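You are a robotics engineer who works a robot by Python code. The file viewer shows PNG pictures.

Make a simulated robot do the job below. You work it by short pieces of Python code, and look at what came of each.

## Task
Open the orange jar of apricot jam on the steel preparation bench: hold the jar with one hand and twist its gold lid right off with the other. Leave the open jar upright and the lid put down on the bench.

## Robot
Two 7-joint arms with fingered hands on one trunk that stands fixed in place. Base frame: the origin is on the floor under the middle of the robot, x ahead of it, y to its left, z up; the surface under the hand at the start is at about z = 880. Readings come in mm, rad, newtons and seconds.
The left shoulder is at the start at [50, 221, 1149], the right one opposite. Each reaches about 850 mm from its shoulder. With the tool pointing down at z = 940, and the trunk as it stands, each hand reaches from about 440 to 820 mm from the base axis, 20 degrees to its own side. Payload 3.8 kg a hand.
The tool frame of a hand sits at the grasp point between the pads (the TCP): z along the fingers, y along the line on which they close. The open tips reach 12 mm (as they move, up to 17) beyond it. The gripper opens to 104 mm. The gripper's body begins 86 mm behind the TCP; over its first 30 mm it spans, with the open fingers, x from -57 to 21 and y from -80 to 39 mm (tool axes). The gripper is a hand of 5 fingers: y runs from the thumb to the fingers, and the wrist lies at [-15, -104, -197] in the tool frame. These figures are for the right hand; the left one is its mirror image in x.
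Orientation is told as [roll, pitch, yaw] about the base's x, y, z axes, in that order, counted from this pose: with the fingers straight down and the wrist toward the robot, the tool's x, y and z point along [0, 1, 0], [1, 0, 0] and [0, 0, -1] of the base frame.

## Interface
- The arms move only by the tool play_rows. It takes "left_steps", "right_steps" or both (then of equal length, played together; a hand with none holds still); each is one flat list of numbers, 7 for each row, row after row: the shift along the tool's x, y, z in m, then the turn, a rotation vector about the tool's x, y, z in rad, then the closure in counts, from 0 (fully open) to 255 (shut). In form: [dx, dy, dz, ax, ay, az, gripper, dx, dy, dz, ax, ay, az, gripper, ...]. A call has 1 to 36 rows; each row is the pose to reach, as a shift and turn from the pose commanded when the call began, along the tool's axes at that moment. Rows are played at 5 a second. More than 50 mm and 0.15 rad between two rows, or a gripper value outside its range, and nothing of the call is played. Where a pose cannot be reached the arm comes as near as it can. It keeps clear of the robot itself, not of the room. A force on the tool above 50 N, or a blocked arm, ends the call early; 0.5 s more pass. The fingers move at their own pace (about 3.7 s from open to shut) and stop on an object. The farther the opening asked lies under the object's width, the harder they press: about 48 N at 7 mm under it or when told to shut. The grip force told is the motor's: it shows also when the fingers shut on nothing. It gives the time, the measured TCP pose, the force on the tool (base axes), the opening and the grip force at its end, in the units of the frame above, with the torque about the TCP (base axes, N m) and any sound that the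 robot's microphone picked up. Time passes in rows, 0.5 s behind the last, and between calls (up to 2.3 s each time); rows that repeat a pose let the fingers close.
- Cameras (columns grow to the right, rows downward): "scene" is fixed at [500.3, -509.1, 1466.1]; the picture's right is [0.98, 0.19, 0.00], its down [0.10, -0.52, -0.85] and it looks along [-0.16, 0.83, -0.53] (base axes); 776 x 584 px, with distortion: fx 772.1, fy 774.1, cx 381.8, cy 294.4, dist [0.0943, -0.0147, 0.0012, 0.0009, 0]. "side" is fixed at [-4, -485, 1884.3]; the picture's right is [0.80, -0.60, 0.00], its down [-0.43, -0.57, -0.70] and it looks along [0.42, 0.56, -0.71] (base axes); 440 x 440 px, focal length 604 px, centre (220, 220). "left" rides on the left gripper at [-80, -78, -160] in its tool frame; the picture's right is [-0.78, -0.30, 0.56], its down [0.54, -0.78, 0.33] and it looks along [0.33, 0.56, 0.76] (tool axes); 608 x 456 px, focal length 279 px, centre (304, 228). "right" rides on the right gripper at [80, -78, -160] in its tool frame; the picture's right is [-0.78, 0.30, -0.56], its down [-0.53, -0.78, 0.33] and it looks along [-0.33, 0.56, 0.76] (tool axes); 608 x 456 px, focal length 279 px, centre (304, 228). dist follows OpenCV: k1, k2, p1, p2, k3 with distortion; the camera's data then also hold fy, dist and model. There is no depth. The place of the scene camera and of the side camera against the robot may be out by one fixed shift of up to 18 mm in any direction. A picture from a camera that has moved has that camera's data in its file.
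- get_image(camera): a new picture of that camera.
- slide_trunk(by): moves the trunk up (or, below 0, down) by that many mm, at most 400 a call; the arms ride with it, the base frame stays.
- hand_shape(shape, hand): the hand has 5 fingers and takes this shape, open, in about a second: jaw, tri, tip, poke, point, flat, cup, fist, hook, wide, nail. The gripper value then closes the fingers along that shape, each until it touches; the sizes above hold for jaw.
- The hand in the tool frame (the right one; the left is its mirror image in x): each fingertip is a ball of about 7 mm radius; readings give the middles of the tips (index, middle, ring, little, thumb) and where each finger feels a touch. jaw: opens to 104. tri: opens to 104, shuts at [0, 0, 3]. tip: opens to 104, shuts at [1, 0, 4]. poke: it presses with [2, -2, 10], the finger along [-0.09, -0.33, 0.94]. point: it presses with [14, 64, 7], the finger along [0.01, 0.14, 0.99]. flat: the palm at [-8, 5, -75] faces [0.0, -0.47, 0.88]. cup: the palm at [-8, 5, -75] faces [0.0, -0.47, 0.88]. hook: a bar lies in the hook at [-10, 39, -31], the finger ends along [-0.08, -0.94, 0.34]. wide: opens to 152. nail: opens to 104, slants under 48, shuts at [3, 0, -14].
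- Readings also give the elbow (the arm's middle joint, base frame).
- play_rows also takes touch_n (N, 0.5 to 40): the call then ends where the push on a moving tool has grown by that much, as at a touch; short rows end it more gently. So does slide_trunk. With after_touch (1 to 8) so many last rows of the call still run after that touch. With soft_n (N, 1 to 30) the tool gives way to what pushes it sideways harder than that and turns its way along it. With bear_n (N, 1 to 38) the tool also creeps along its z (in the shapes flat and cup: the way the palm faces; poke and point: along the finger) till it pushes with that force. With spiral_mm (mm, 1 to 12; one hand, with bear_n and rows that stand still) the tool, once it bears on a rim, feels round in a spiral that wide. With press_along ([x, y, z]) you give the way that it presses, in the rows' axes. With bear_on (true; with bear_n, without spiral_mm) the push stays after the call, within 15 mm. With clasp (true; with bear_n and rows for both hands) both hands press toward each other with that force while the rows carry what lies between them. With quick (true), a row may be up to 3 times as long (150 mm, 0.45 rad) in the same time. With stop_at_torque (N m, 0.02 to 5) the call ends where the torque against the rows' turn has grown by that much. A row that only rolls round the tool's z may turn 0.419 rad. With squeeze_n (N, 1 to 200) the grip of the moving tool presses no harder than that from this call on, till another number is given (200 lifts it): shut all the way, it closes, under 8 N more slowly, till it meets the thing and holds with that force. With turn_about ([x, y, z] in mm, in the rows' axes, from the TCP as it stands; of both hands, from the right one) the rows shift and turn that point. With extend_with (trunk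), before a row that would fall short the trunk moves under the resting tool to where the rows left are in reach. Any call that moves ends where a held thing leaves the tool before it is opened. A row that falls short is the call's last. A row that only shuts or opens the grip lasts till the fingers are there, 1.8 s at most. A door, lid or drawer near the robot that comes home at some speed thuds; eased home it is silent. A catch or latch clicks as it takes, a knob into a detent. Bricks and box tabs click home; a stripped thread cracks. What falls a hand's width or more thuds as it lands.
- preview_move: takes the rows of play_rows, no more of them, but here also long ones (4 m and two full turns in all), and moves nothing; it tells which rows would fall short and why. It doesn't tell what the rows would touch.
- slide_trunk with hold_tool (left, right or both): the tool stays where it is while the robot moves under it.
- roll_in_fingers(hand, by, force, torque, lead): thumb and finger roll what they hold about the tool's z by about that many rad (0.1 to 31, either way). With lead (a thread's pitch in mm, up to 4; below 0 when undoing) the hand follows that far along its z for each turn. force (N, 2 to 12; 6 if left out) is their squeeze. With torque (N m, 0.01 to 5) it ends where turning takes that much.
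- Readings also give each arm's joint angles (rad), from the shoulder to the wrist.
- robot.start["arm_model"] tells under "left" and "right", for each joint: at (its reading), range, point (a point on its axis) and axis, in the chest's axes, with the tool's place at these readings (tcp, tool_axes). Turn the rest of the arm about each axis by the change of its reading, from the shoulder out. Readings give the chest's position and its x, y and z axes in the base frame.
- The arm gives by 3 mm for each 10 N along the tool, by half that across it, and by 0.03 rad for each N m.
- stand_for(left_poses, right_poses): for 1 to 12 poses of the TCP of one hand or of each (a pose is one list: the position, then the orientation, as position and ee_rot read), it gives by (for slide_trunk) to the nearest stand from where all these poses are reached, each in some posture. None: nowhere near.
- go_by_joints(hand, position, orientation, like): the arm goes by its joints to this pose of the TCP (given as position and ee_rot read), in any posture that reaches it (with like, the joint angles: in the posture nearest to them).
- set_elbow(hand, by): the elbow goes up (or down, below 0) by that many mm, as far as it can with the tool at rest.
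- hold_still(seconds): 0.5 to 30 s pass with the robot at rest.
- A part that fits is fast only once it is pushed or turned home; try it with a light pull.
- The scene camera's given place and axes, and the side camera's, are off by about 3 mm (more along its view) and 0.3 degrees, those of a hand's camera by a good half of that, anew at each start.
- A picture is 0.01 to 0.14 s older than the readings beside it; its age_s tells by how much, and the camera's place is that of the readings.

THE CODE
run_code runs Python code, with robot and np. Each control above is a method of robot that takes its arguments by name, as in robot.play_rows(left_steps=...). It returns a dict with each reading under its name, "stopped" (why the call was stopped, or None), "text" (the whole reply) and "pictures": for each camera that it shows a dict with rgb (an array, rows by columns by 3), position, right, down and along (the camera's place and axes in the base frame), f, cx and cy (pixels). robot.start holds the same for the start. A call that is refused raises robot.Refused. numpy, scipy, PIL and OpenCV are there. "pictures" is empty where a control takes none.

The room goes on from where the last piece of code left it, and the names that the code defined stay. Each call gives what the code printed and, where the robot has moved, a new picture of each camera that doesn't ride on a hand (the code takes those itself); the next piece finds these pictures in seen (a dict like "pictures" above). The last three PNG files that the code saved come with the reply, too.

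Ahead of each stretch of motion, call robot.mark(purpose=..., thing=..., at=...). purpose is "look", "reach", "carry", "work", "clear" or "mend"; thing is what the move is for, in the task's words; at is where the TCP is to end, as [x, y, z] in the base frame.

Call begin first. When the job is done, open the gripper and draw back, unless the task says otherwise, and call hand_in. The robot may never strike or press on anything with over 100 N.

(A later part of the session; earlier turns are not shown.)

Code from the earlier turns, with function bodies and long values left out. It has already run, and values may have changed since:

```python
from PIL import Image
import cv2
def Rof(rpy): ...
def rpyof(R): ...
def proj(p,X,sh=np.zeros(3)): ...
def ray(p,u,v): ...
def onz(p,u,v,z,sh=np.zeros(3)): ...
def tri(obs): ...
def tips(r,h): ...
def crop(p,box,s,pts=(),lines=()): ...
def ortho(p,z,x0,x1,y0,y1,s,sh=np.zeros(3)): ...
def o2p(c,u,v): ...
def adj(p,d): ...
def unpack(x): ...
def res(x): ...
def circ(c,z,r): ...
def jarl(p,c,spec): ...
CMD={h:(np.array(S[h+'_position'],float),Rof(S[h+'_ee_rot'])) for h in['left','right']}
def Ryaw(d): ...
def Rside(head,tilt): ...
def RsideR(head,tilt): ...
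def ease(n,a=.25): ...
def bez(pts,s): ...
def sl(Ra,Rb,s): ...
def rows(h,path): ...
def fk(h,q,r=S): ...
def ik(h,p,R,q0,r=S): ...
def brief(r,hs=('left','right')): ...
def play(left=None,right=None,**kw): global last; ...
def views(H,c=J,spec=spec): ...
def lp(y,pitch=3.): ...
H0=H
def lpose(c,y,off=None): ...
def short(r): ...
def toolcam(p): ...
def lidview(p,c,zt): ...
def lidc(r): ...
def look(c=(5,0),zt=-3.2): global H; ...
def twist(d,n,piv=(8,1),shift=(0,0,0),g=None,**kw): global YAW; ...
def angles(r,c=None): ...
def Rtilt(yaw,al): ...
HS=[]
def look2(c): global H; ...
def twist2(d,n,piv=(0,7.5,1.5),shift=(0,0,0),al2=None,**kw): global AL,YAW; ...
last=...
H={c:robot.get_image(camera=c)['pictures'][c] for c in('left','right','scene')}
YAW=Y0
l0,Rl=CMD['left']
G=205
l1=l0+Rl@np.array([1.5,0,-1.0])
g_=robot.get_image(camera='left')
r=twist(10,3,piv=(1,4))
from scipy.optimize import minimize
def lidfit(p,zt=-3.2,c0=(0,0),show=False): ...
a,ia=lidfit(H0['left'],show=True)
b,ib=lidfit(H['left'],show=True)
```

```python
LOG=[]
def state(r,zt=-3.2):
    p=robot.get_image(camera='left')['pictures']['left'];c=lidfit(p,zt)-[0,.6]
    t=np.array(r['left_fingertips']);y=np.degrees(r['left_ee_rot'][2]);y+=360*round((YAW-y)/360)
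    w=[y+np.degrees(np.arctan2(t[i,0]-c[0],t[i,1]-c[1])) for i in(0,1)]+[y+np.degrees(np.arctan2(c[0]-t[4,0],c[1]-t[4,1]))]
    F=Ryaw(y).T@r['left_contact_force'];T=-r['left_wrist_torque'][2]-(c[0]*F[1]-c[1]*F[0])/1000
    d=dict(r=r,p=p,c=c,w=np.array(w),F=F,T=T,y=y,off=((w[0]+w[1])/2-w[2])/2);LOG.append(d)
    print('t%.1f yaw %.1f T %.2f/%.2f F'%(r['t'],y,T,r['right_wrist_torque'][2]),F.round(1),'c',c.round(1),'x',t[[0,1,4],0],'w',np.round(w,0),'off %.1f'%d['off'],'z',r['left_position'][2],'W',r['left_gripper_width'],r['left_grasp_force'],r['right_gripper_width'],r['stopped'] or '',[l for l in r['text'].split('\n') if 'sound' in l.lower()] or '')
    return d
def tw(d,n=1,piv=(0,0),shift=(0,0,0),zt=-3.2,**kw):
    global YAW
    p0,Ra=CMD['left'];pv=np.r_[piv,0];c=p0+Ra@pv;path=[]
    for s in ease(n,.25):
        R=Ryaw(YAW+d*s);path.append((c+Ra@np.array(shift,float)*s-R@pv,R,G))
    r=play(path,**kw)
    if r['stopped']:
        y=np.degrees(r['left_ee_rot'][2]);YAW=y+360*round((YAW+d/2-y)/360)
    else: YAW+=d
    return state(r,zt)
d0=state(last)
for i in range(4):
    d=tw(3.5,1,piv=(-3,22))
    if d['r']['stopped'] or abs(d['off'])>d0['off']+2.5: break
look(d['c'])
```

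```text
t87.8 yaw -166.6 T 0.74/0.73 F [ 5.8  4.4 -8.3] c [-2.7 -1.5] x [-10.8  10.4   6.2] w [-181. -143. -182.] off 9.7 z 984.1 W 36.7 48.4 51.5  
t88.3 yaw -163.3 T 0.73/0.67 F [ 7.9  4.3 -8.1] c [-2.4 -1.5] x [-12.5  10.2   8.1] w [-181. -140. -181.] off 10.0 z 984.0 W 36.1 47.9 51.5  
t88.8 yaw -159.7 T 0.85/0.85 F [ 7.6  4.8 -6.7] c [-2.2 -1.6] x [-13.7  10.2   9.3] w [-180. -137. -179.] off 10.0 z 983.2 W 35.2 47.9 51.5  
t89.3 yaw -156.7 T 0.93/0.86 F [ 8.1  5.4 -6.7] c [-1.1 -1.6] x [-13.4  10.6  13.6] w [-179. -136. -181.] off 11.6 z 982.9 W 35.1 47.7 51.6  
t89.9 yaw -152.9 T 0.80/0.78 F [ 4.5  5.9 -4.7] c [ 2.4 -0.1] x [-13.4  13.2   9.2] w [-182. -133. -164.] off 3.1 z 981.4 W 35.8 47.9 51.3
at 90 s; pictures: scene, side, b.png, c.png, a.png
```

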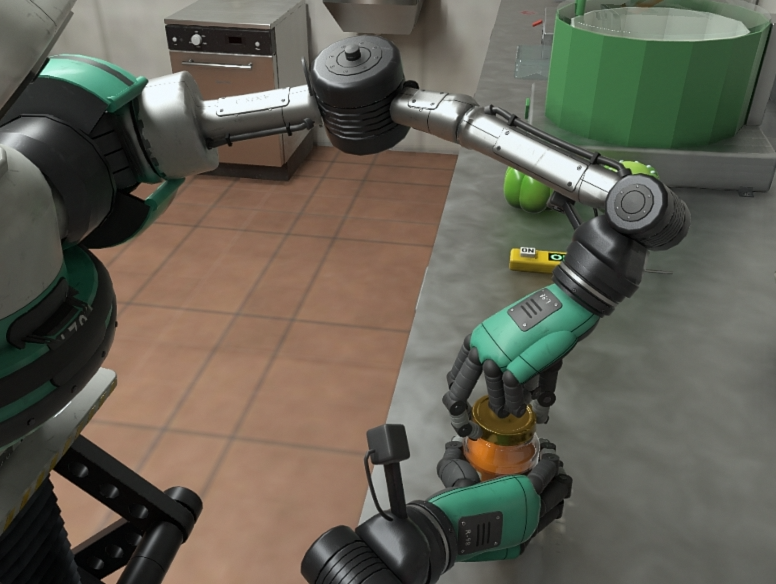

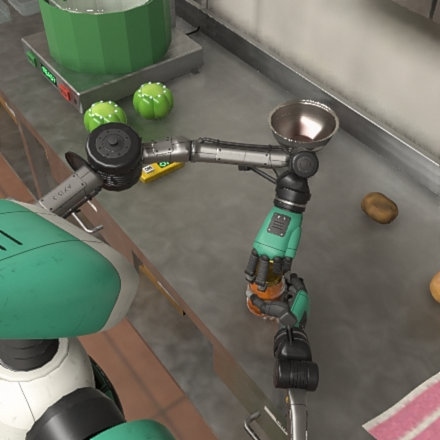

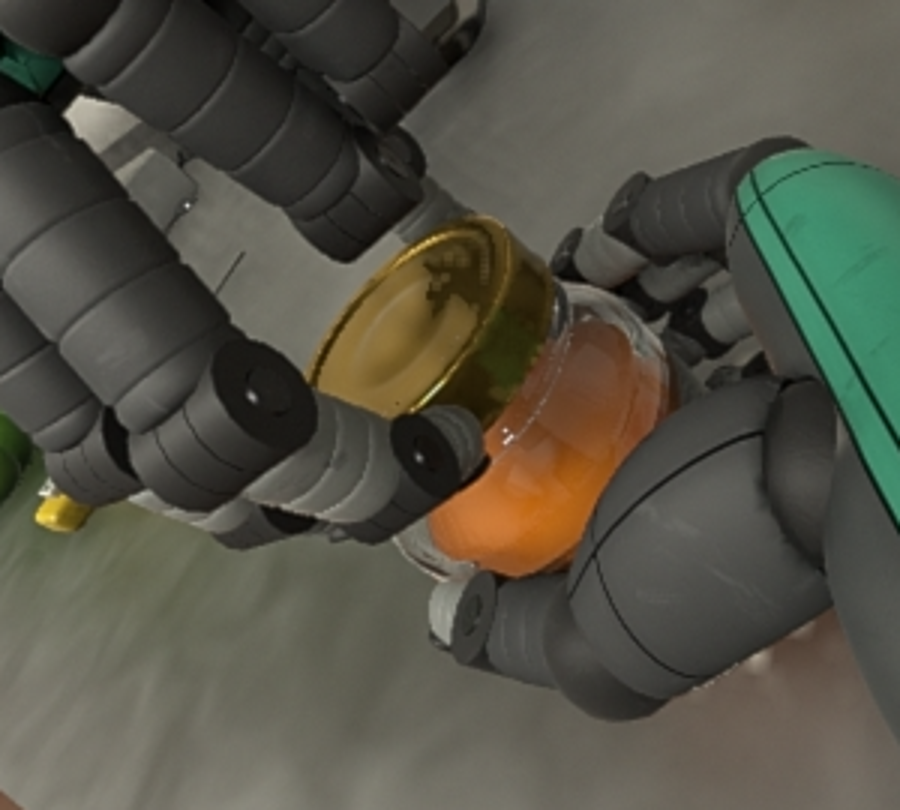

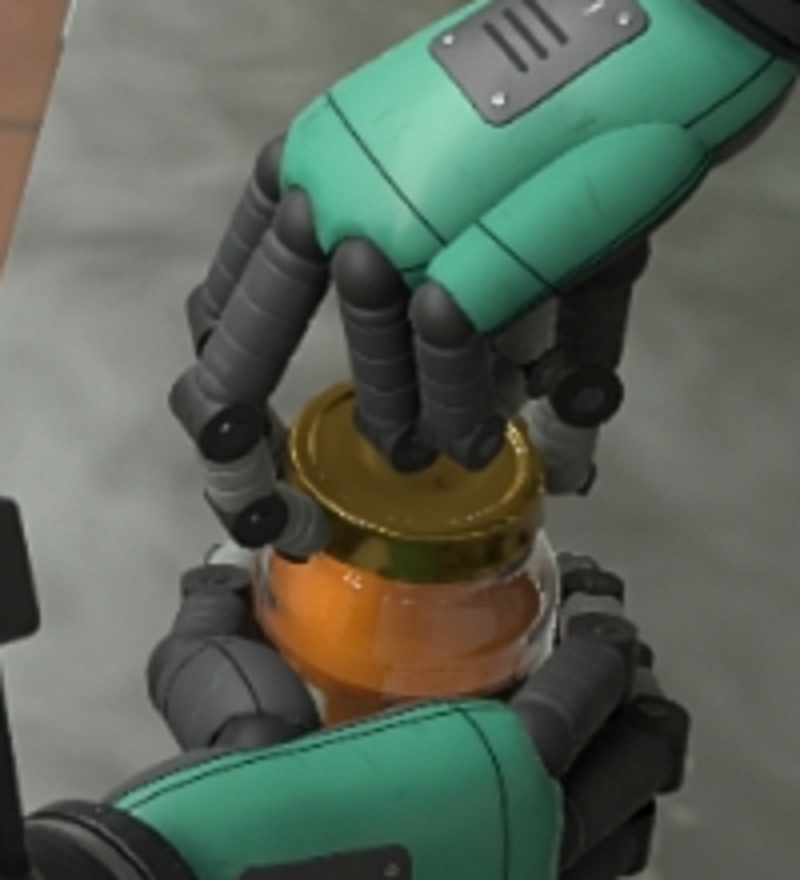

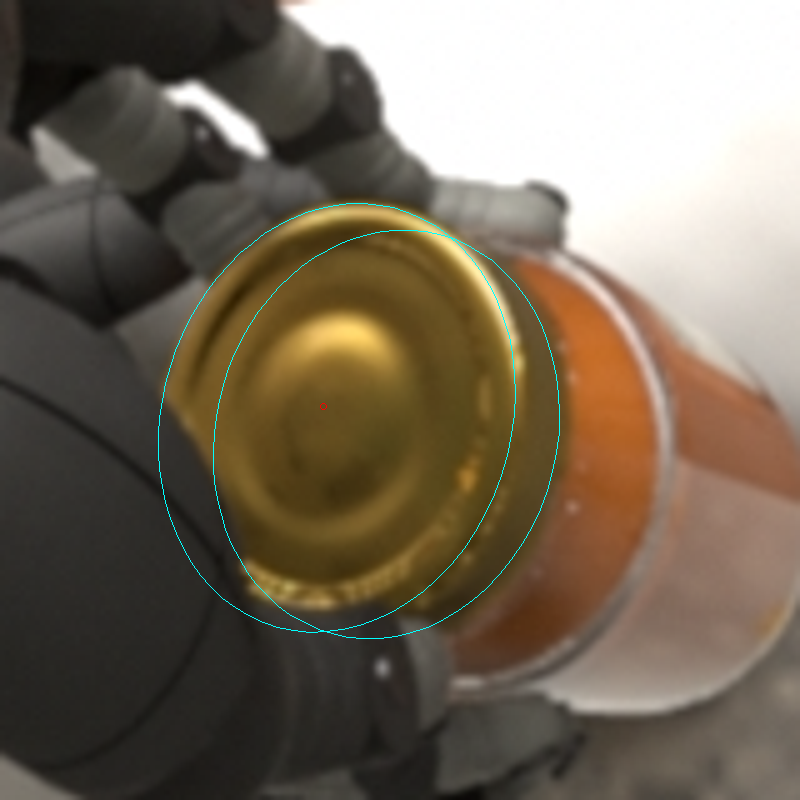

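```python
for i in range(6):
    py=float(np.clip(8-2.5*(d['F'][0]-0.6*d['off']),-25,25))
    d=tw(3.5,1,piv=(d['c'][0],py),shift=(0,.15*d['F'][1],.1*(9+d['F'][2])))
    if d['r']['stopped'] or abs(d['off'])>12 or d['T']<.4: break
look(d['c']);short(last)
```

```text
t90.6 yaw -149.8 T 1.00/0.97 F [ 4.2  5.7 -6.7] c [3.6 0.4] x [-13.5  14.9   9.2] w [-181. -129. -159.] off 1.8 z 982.9 W 36.1 48.1 51.2  
t91.2 yaw -146.2 T 1.14/1.15 F [ 1.6  2.1 -3.6] c [4.1 0.1] x [-14.1  14.3  11.4] w [-180. -128. -158.] off 2.2 z 982.6 W 35.5 48.0 51.8  
t91.6 yaw -143.1 T 1.12/1.13 F [ 0.9  4.3 -5.6] c [4.9 0.5] x [-14.1  14.3  11.4] w [-180. -126. -154.] off 0.3 z 982.5 W 35.3 47.7 51.8  
t92.3 yaw -139.5 T 1.18/1.19 F [ 0.7  3.6 -7.9] c [5.5 0.2] x [-14.1  14.3  11.4] w [-177. -123. -149.] off -0.6 z 982.4 W 34.9 48.0 51.8  
t93.0 yaw -134.5 T 0.05/0.00 F [12.6  1.9 -7.5] c [ 1.  -1.1] x [-7.6 18.5 -8.2] w [-150. -102. -120.] off -2.8 z 983.1 W 37.1 48.1 50.9  
t 93.0 None []
  left [502.4, 58.8, 983.1] [   0.6   -0.2 -134.5] F [7.7, -10.2, 7.5] T [-0.1, 0.11, -0.07] w 37.1 48.1
     tips [[-7.6, 30.3, 4.0], [18.5, 26.2, 2.8], [24.6, -3.8, -66.0], [36.7, -5.2, -70.6], [-8.2, -36.8, 2.0]]
     touch [[-5.0, 26.5, 4.6], [16.0, 22.1, 3.8], None, None, [-8.0, -32.0, 2.6]]
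  right [502.0, 61.3, 940.1] [75.6 -0.4  1.8] F [-4.2, 9.0, 0.3] T [-0.18, -0.41, 0.0] w 50.9 48.0
     tips [[5.1, 40.5, 4.0], [-10.5, 41.1, 3.3], [-27.9, 40.1, -0.3], [-42.2, 36.3, -11.8], [0.5, -36.7, 3.2]]
     touch [[6.1, 36.9, 1.1], [-10.6, 36.1, 4.9], [-28.8, 34.6, -0.1], [-42.0, 32.1, -9.6], [0.8, -33.6, 0.7]]
at 93 s; pictures: scene, side, b.png, c.png, a.png
```

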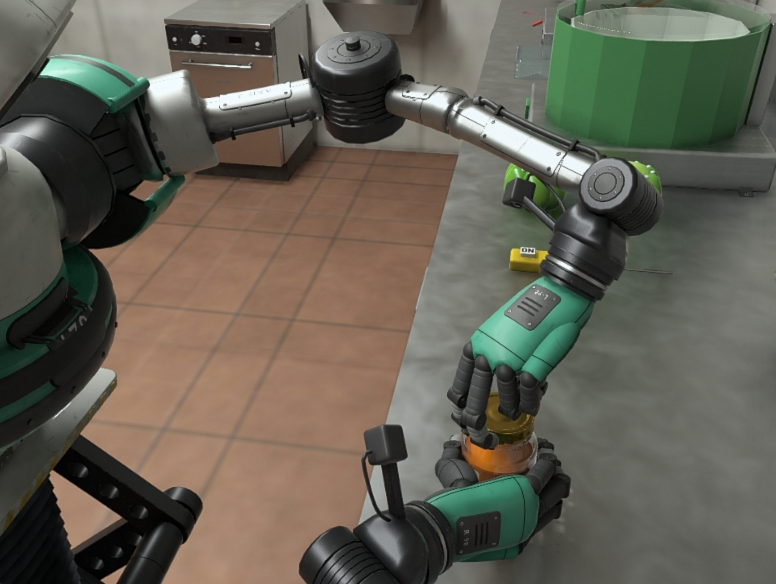

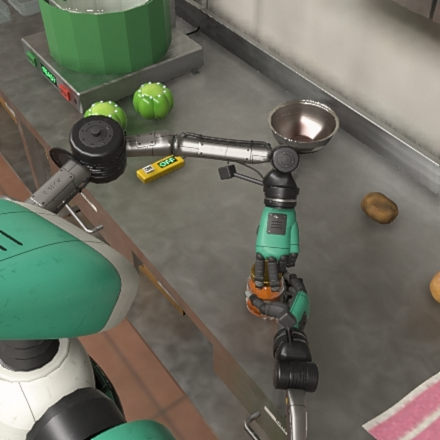

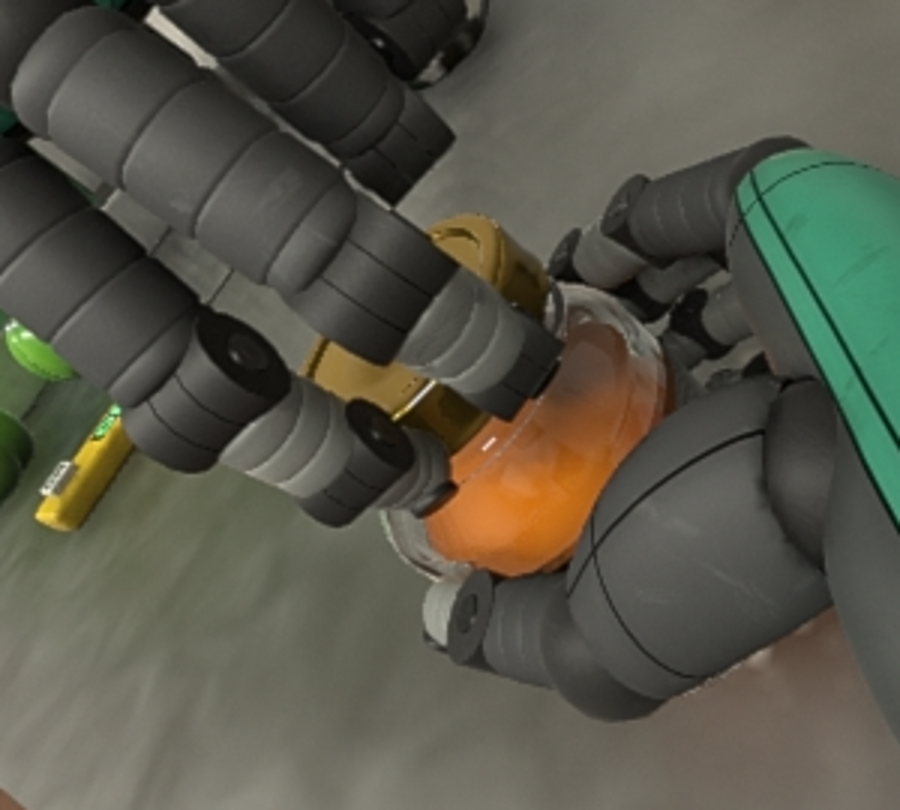

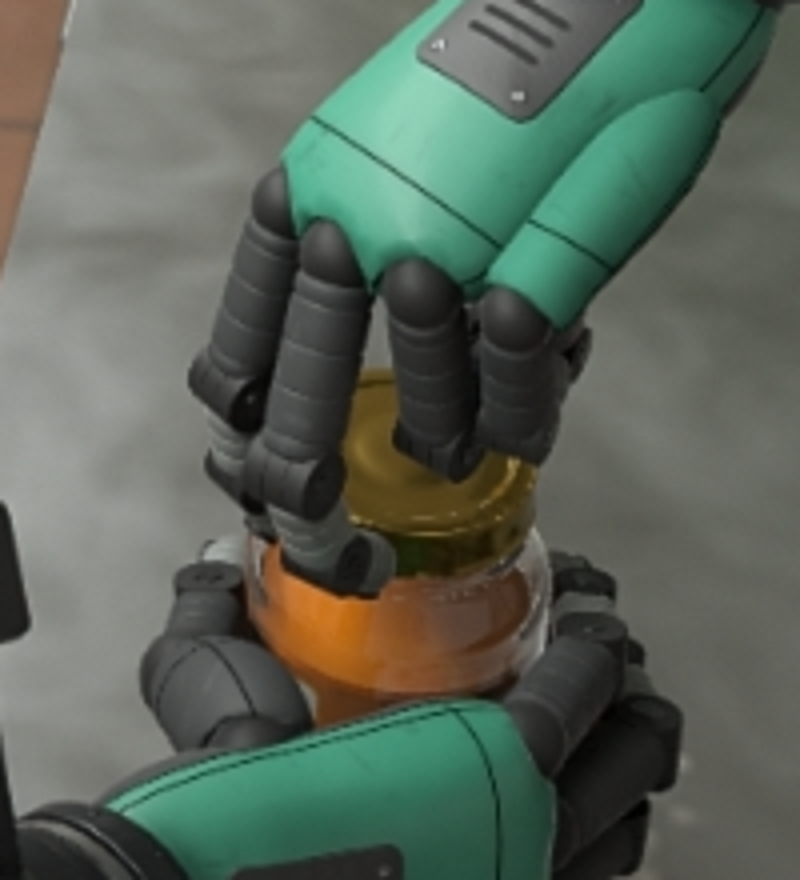

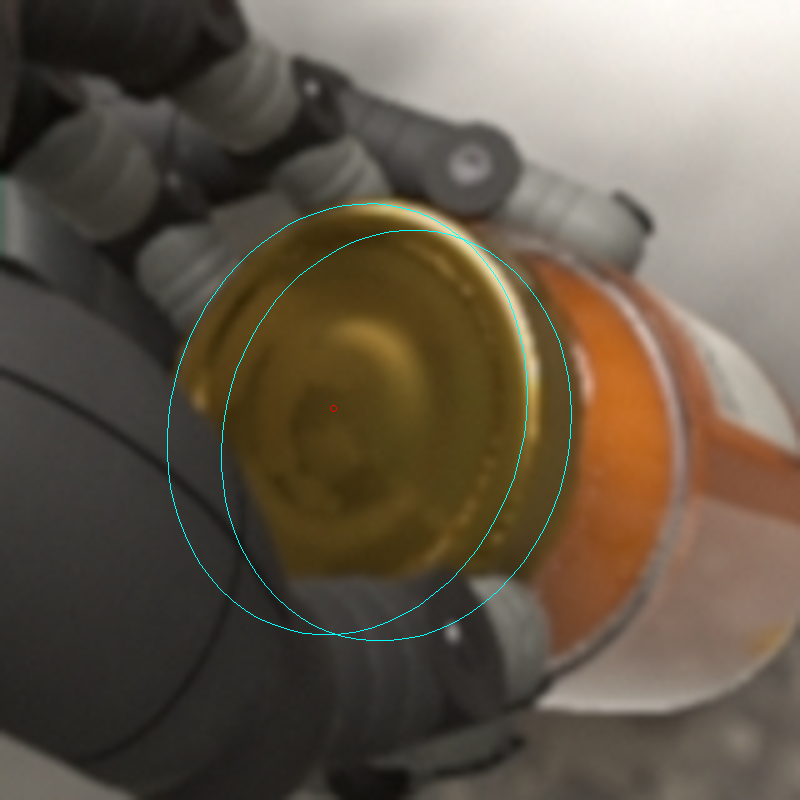

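```python
print(CMD['left'][0],YAW)
def unscrew(d,n,Cw,c,a=.15,**kw):
    global YAW
    p0,Ra=CMD['left'];pv=np.r_[c,0];c0=p0+Ra@pv;path=[]
    for i,s in enumerate(ease(n,a)):
        R=Ryaw(YAW+d*s);k=min(1,(i+1)/3)
        path.append((c0+(np.array(Cw)-c0)*k+[0,0,3.5*d*s/360]-R@pv,R,G))
    r=play(path,**kw)
    if r['stopped']:
        y=np.degrees(r['left_ee_rot'][2]);YAW=y+360*round((YAW+d/2-y)/360)
    else: YAW+=d
    return state(r)
robot.mark(purpose='work',thing='gold lid',at=[508,59,987])
d=unscrew(55,9,(508,59.5,984.5),(-1.5,-1.5),stop_at_torque=.6)
look(d['c']);short(last);print(CMD['left'][0],YAW,last['left_joint angles'])
```

```text
[501.346  64.327 978.85 ] -133.5
t95.3 yaw -78.8 T -0.00/0.03 F [-6.3  2.8 -0.8] c [5. 1.] x [-9.9  9.2  8.9] w [-107.  -71.  -85.] off -1.9 z 983.8 W 37.5 48.6 51.4  
t 95.3 None []
  left [507.1, 54.9, 983.8] [ -0.5  -0.6 -78.8] F [-5.6, -4.0, 0.8] T [-0.16, 0.02, -0.02] w 37.5 48.6
     tips [[-9.9, 29.2, 3.8], [9.2, 33.2, 4.9], [24.6, -3.8, -66.0], [36.7, -5.2, -70.6], [8.9, -33.7, 2.5]]
     touch [[-8.2, 27.5, 3.8], [8.2, 30.3, 5.5], None, None, [8.0, -29.6, 0.6]]
  right [507.7, 59.3, 940.3] [75.8  0.   0.4] F [5.0, 3.6, 0.8] T [-0.05, 0.12, 0.03] w 51.4 47.8
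     tips [[5.1, 40.5, 4.0], [-11.4, 40.2, 4.5], [-28.7, 37.7, 0.3], [-42.2, 36.3, -11.8], [4.3, -36.4, 2.4]]
     touch [[6.2, 37.9, 1.0], [-11.4, 35.8, 3.4], [-28.1, 33.8, 0.0], None, [3.4, -31.9, 1.7]]
[509.769  58.329 985.035] -78.5 [2.149, 0.7, -2.051, 1.681, 2.314, -0.819, -0.716]
at 95 s; pictures: scene, side, b.png, c.png, a.png
```

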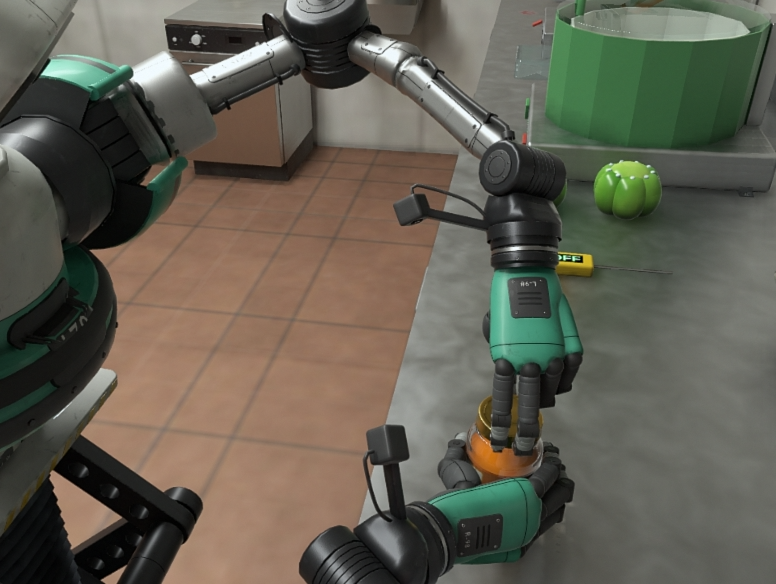

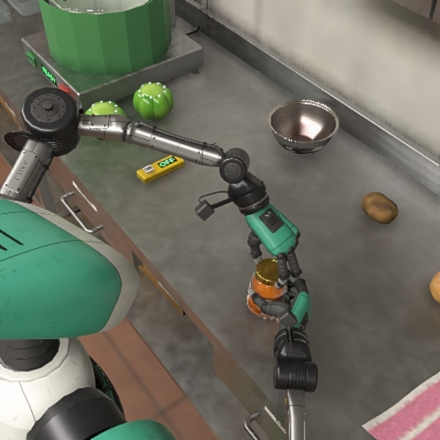

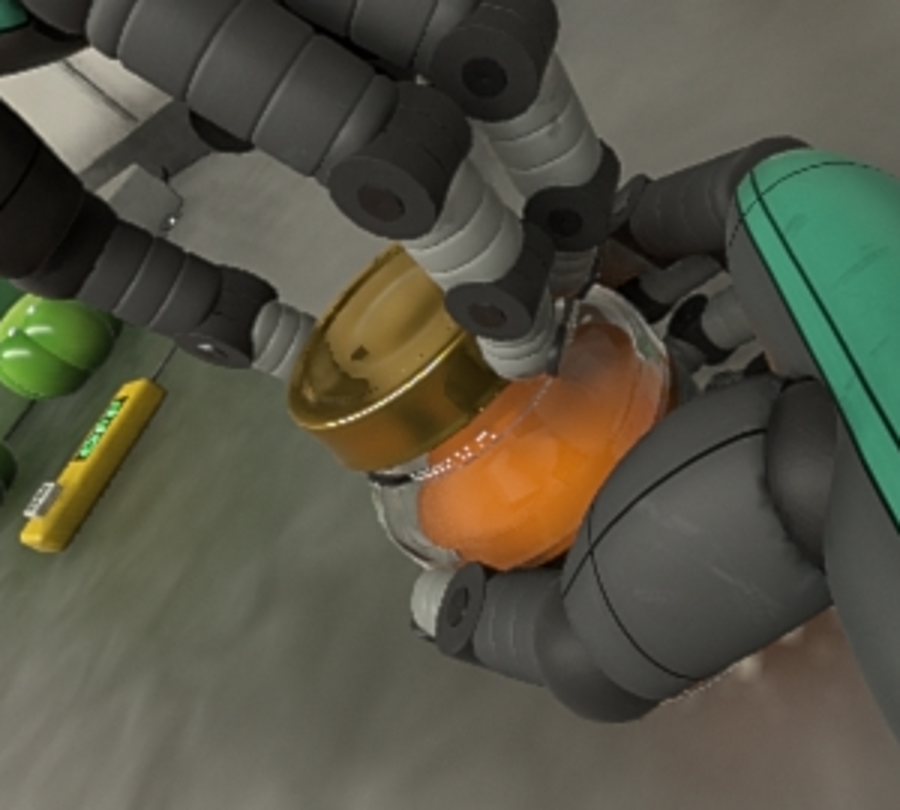

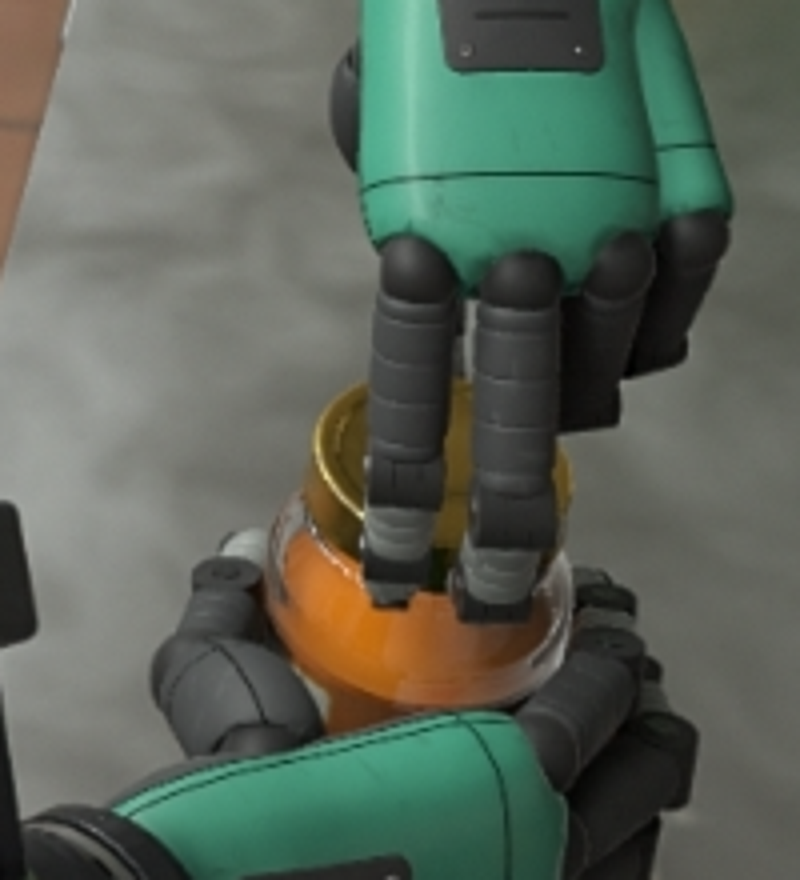

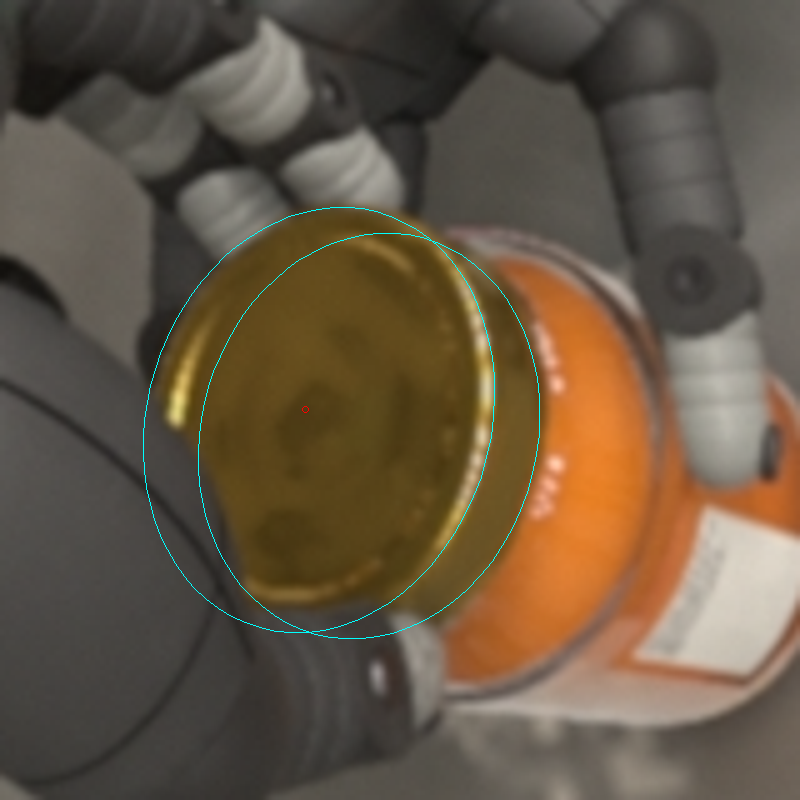

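```python
d=unscrew(70,11,(508,61,985.0),(1.5,0),stop_at_torque=.6,squeeze_n=14)
look(d['c']);short(last);print(CMD['left'][0],YAW,last['left_joint angles'])
```

```text
t98.0 yaw -8.8 T 0.00/0.08 F [-3.   0.2  0.1] c [-0.8 -0.9] x [-8.1  7.3  1.4] w [-22.   5. -12.] off 2.0 z 982.7 W 50.7 13.7 50.3  
t 98.0 None []
  left [510.4, 56.6, 982.7] [-0.2 -0.7 -8.8] F [-0.3, -3.0, -0.1] T [-0.01, -0.12, 0.0] w 50.7 13.7
     tips [[-8.1, 31.6, 3.7], [7.3, 32.3, 4.5], [24.6, -3.8, -66.0], [37.2, -4.6, -71.1], [1.4, -36.8, 2.4]]
     touch [[-7.0, 27.4, 4.1], [6.8, 28.4, 3.9], None, None, [0.8, -32.1, 3.4]]
  right [506.5, 60.6, 940.2] [75.7  0.1  0.5] F [-1.2, 3.2, 0.4] T [-0.15, 0.02, 0.08] w 50.3 47.7
     tips [[6.4, 38.8, 3.1], [-10.0, 41.2, 3.4], [-28.5, 40.0, -0.1], [-42.2, 36.3, -11.8], [-1.0, -36.1, 3.4]]
     touch [[6.3, 36.0, 0.7], [-9.8, 36.8, 4.8], [-27.7, 36.2, 0.1], [-42.0, 32.4, -9.0], [-0.6, -32.9, 1.4]]
[507.778  59.516 985.681] -8.5 [2.374, 0.583, -2.187, 2.019, 1.293, -0.929, 1.389]
at 98 s; pictures: scene, side, b.png, c.png, a.png
```

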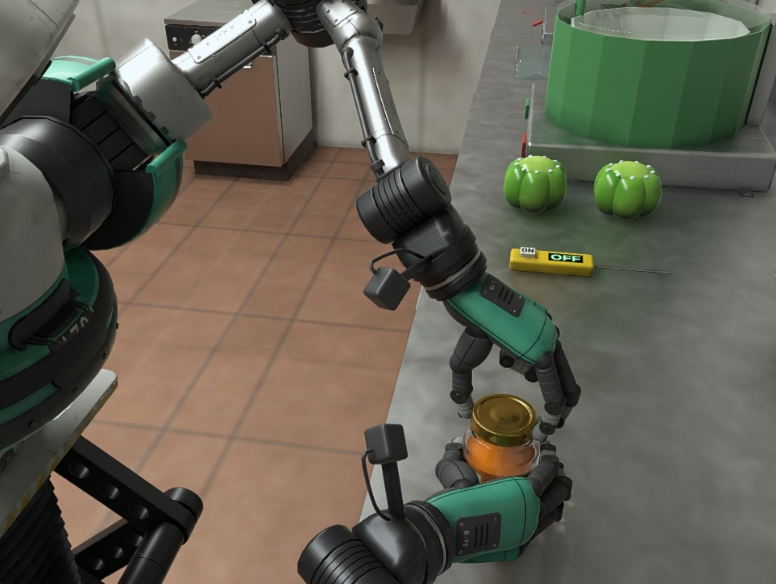

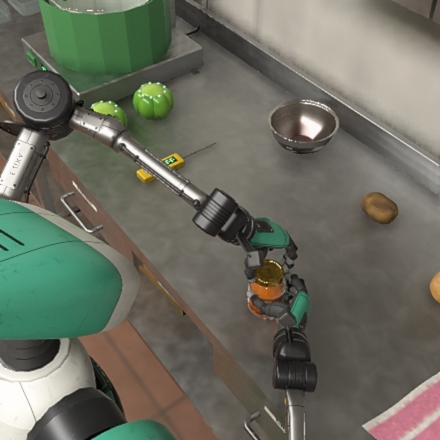

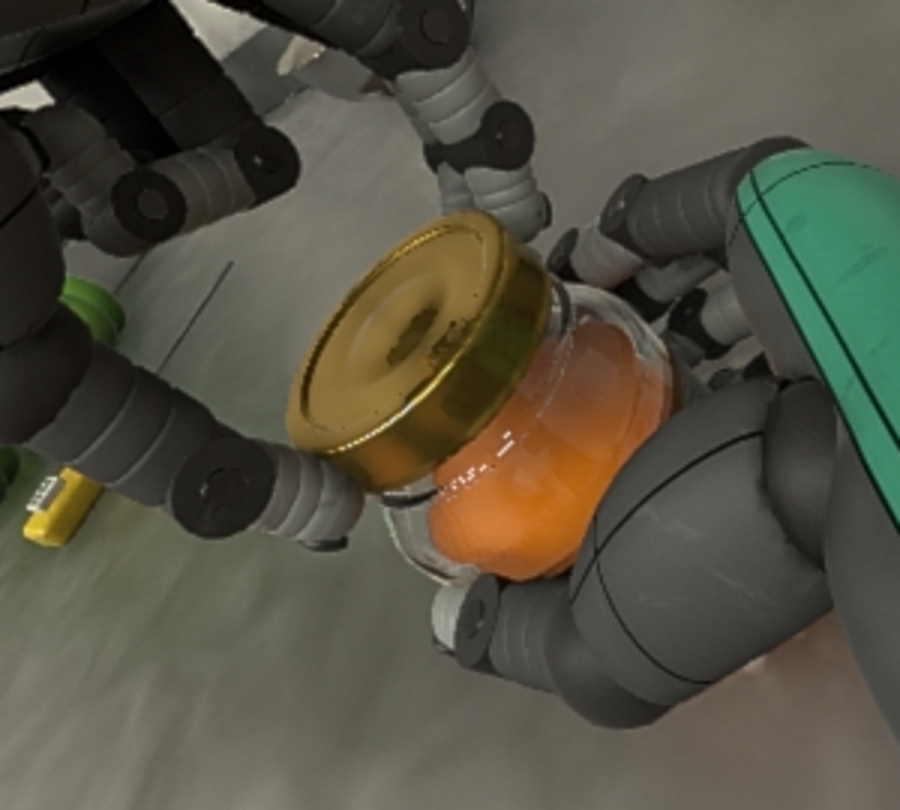

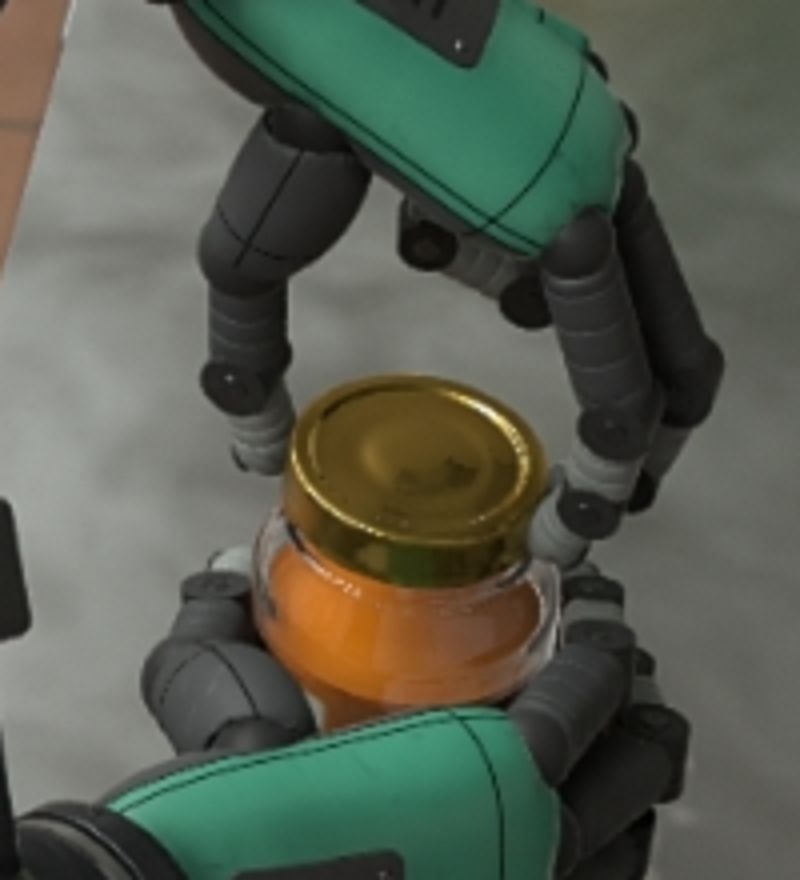

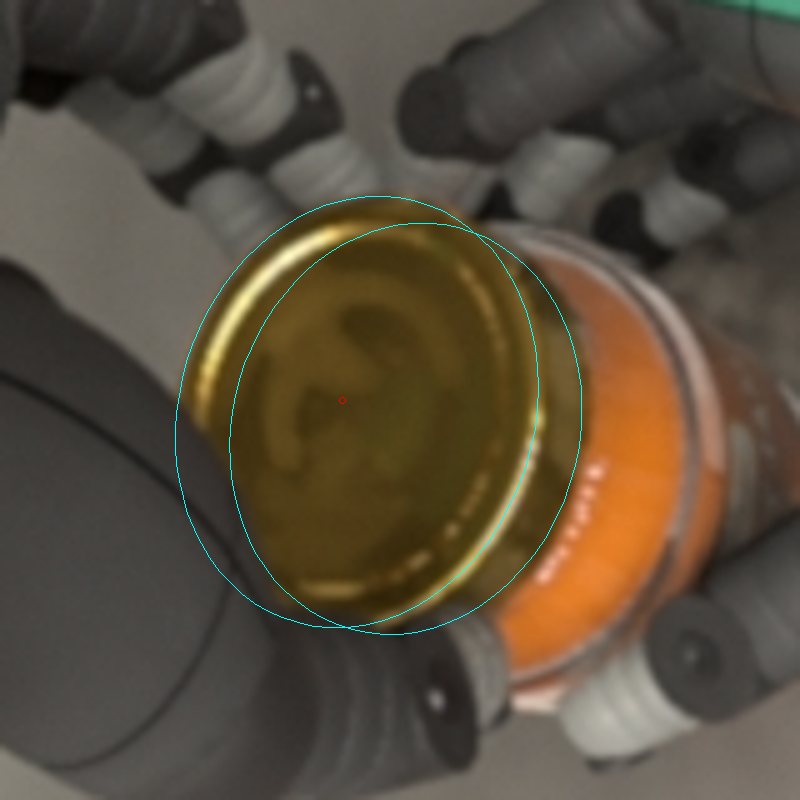

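```python
Cw=np.array([508,59.5,986.7]);cc=(-.6,-1.6)
pp=[(Cw-Ryaw(y)@np.r_[cc,0],Ryaw(y),G) for y in np.linspace(YAW+7,128,20)]
pv=robot.preview_move(left_steps=rows('left',pp))['text'];print(pv)
if 'every row is in reach' in pv:
    d=unscrew(128-YAW,19,Cw,cc,a=.12,stop_at_torque=.6)
    look(d['c']);brief(last);print(CMD['left'][0],YAW)
```

```text
every row is in reach
left fingertips at the last pose, as now bent (base frame): [[494.0, 89.0, 982.0], [482.0, 80.0, 982.0], [490.0, 41.0, 1052.0], [481.0, 33.0, 1057.0], [529.0, 30.0, 983.0]]
t102.3 yaw 127.9 T 0.00/0.00 F [ 2.  -2.4 -0.3] c [-0.5 -2.8] x [-7.8  7.1  0.3] w [115. 141. 127.] off 0.7 z 987.2 W 50.8 13.6 50.9  
t 102.3 stopped: None
  left_position: [506.4, 58.4, 987.2]
  left_ee_rot: [0.0, -0.005, 2.233]
  left_contact_force: [-0.1, -3.1, 0.3]
  left_wrist_torque: [-0.03, -0.01, -0.01]
  left_gripper_width: 50.8
  left_grasp_force: 13.6
  left_shape: tri
  left_fingertips: [[-7.8, 30.4, 3.6], [7.1, 30.7, 3.6], [24.6, -3.8, -66.0], [37.2, -4.6, -71.1], [0.3, -37.7, 2.8]]
  left_touch: [[-8.1, 26.1, 3.9], [7.4, 25.3, 3.7], -, -, [0.1, -32.9, 3.9]]
  left_joint angles: [2.162, -0.079, -2.297, 1.007, 2.313, -1.918, 3.011]
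  left_elbow: [319.4, 177.6, 1260.3]
  right_position: [507.4, 58.2, 940.7]
  right_ee_rot: [1.32, -0.004, 0.007]
  right_contact_force: [0.1, 1.9, 0.6]
  right_wrist_torque: [-0.16, -0.06, 0.0]
  right_gripper_width: 50.9
  right_grasp_force: 48.4
  right_shape: jaw
  right_fingertips: [[6.4, 38.8, 3.1], [-9.7, 40.7, 4.0], [-27.7, 39.3, -0.6], [-42.8, 34.7, -11.9], [1.0, -36.6, 2.8]]
  right_touch: [[7.0, 36.7, 0.5], [-9.8, 36.2, 5.0], [-26.9, 34.8, 0.0], [-41.9, 31.5, -8.3], [1.7, -33.3, 0.9]]
  right_joint angles: [0.599, 0.623, -0.812, 1.923, -2.267, 0.384, -1.836]
  right_elbow: [180.6, -372.8, 936.0]
  left joints allow a turn about the tool's z of: [5.934, 0.0]
  chest position: [10.2, -0.4, 1154.5]
[506.542  60.391 988.027] 128.0
at 102 s; pictures: scene, side, b.png, c.png, a.png
```

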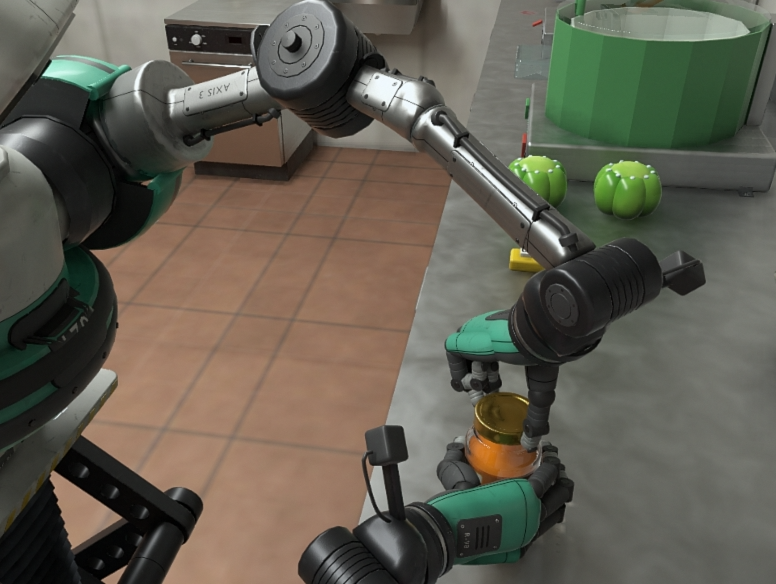

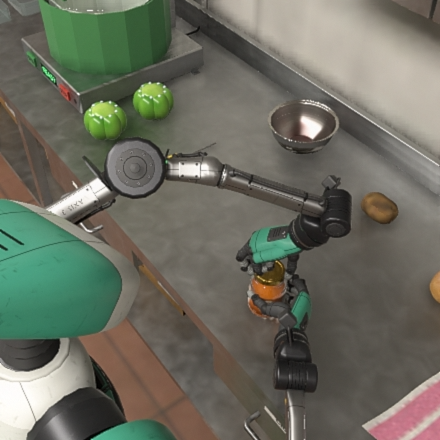

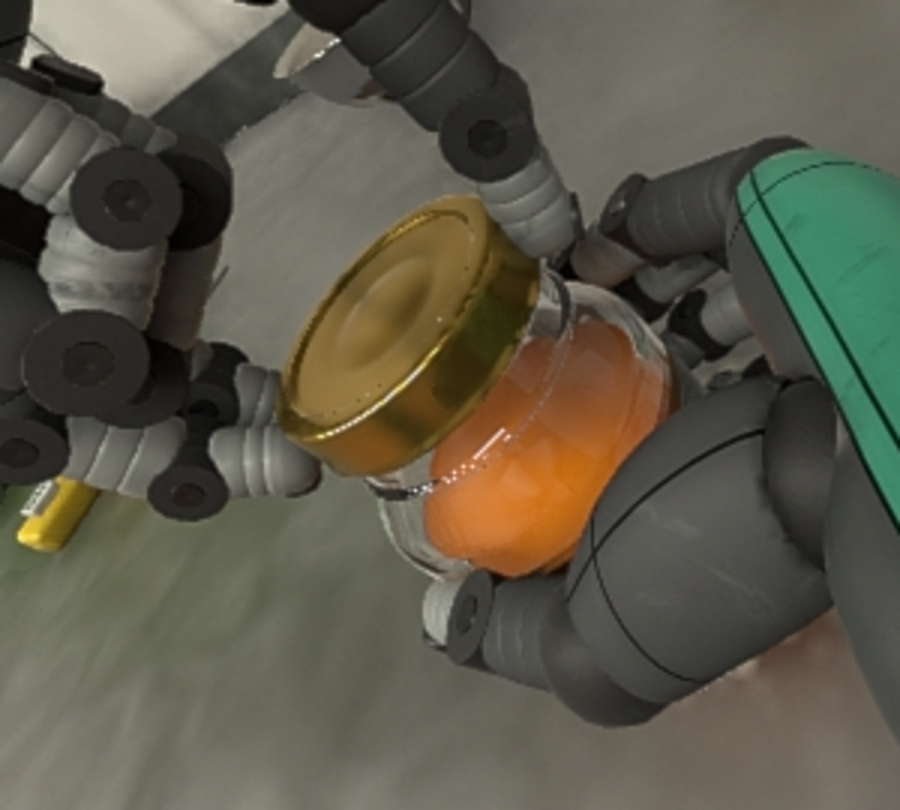

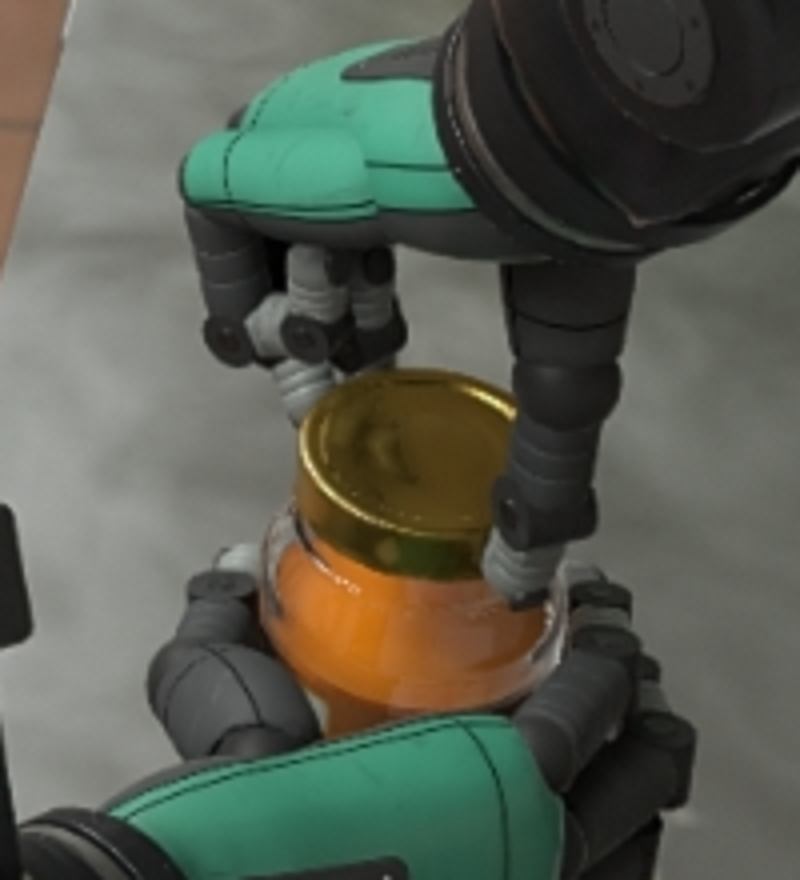

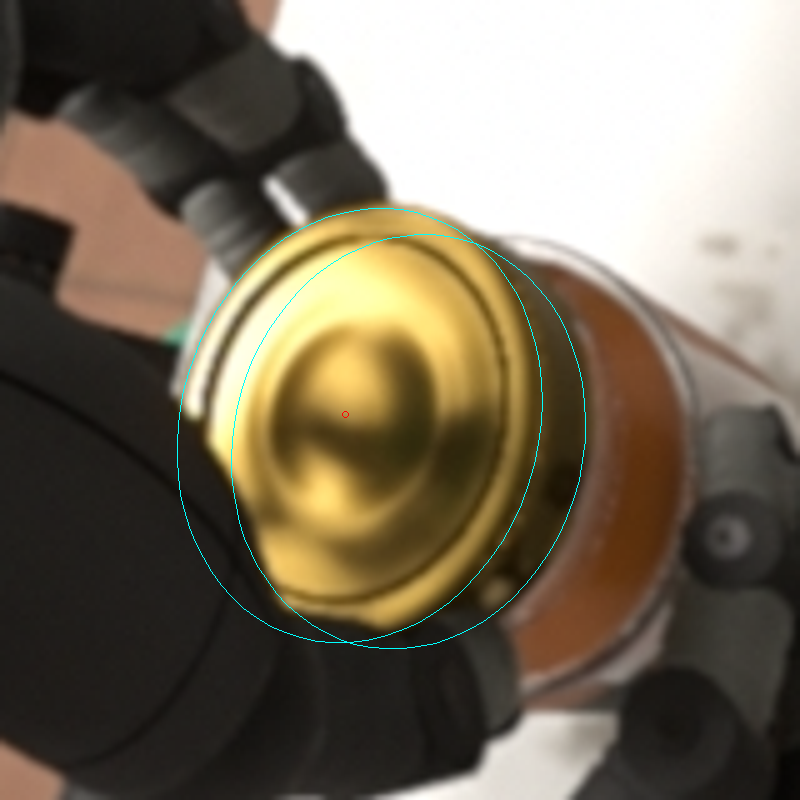

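```python
l0,Rl=CMD['left']
robot.mark(purpose='work',thing='gold lid',at=[506,59,996])
r=play([(l0+np.array([0,-1.2,8])*s,Rl,G) for s in(.2,.45,.72,1)],touch_n=3.5);short(r)
look((-.5,-2.8))
```

```text
t 103.4 None []
  left [506.3, 58.4, 995.0] [ -0.1  -0.2 127.9] F [0.4, -0.8, -0.5] T [-0.01, -0.03, 0.04] w 50.8 13.8
     tips [[-8.0, 31.4, 4.5], [8.0, 30.4, 3.8], [24.6, -3.8, -66.0], [37.2, -4.6, -71.1], [0.3, -37.7, 2.8]]
     touch [[-8.8, 26.0, 3.4], [6.7, 25.7, 4.4], None, None, [-1.5, -32.7, 2.8]]
  right [507.1, 57.2, 940.9] [75.7 -0.2  0.5] F [1.1, -0.3, -0.8] T [-0.02, -0.07, 0.01] w 50.7 47.7
     tips [[6.4, 38.8, 3.1], [-9.7, 40.7, 4.0], [-27.3, 38.4, 0.1], [-43.0, 35.5, -12.4], [1.0, -36.6, 2.8]]
     touch [[7.2, 36.6, -0.1], [-10.1, 36.3, 5.9], [-27.6, 35.8, 0.2], [-39.6, 31.2, -9.3], [0.9, -33.0, 0.6]]
at 103 s; pictures: scene, side, b.png, c.png, a.png
```

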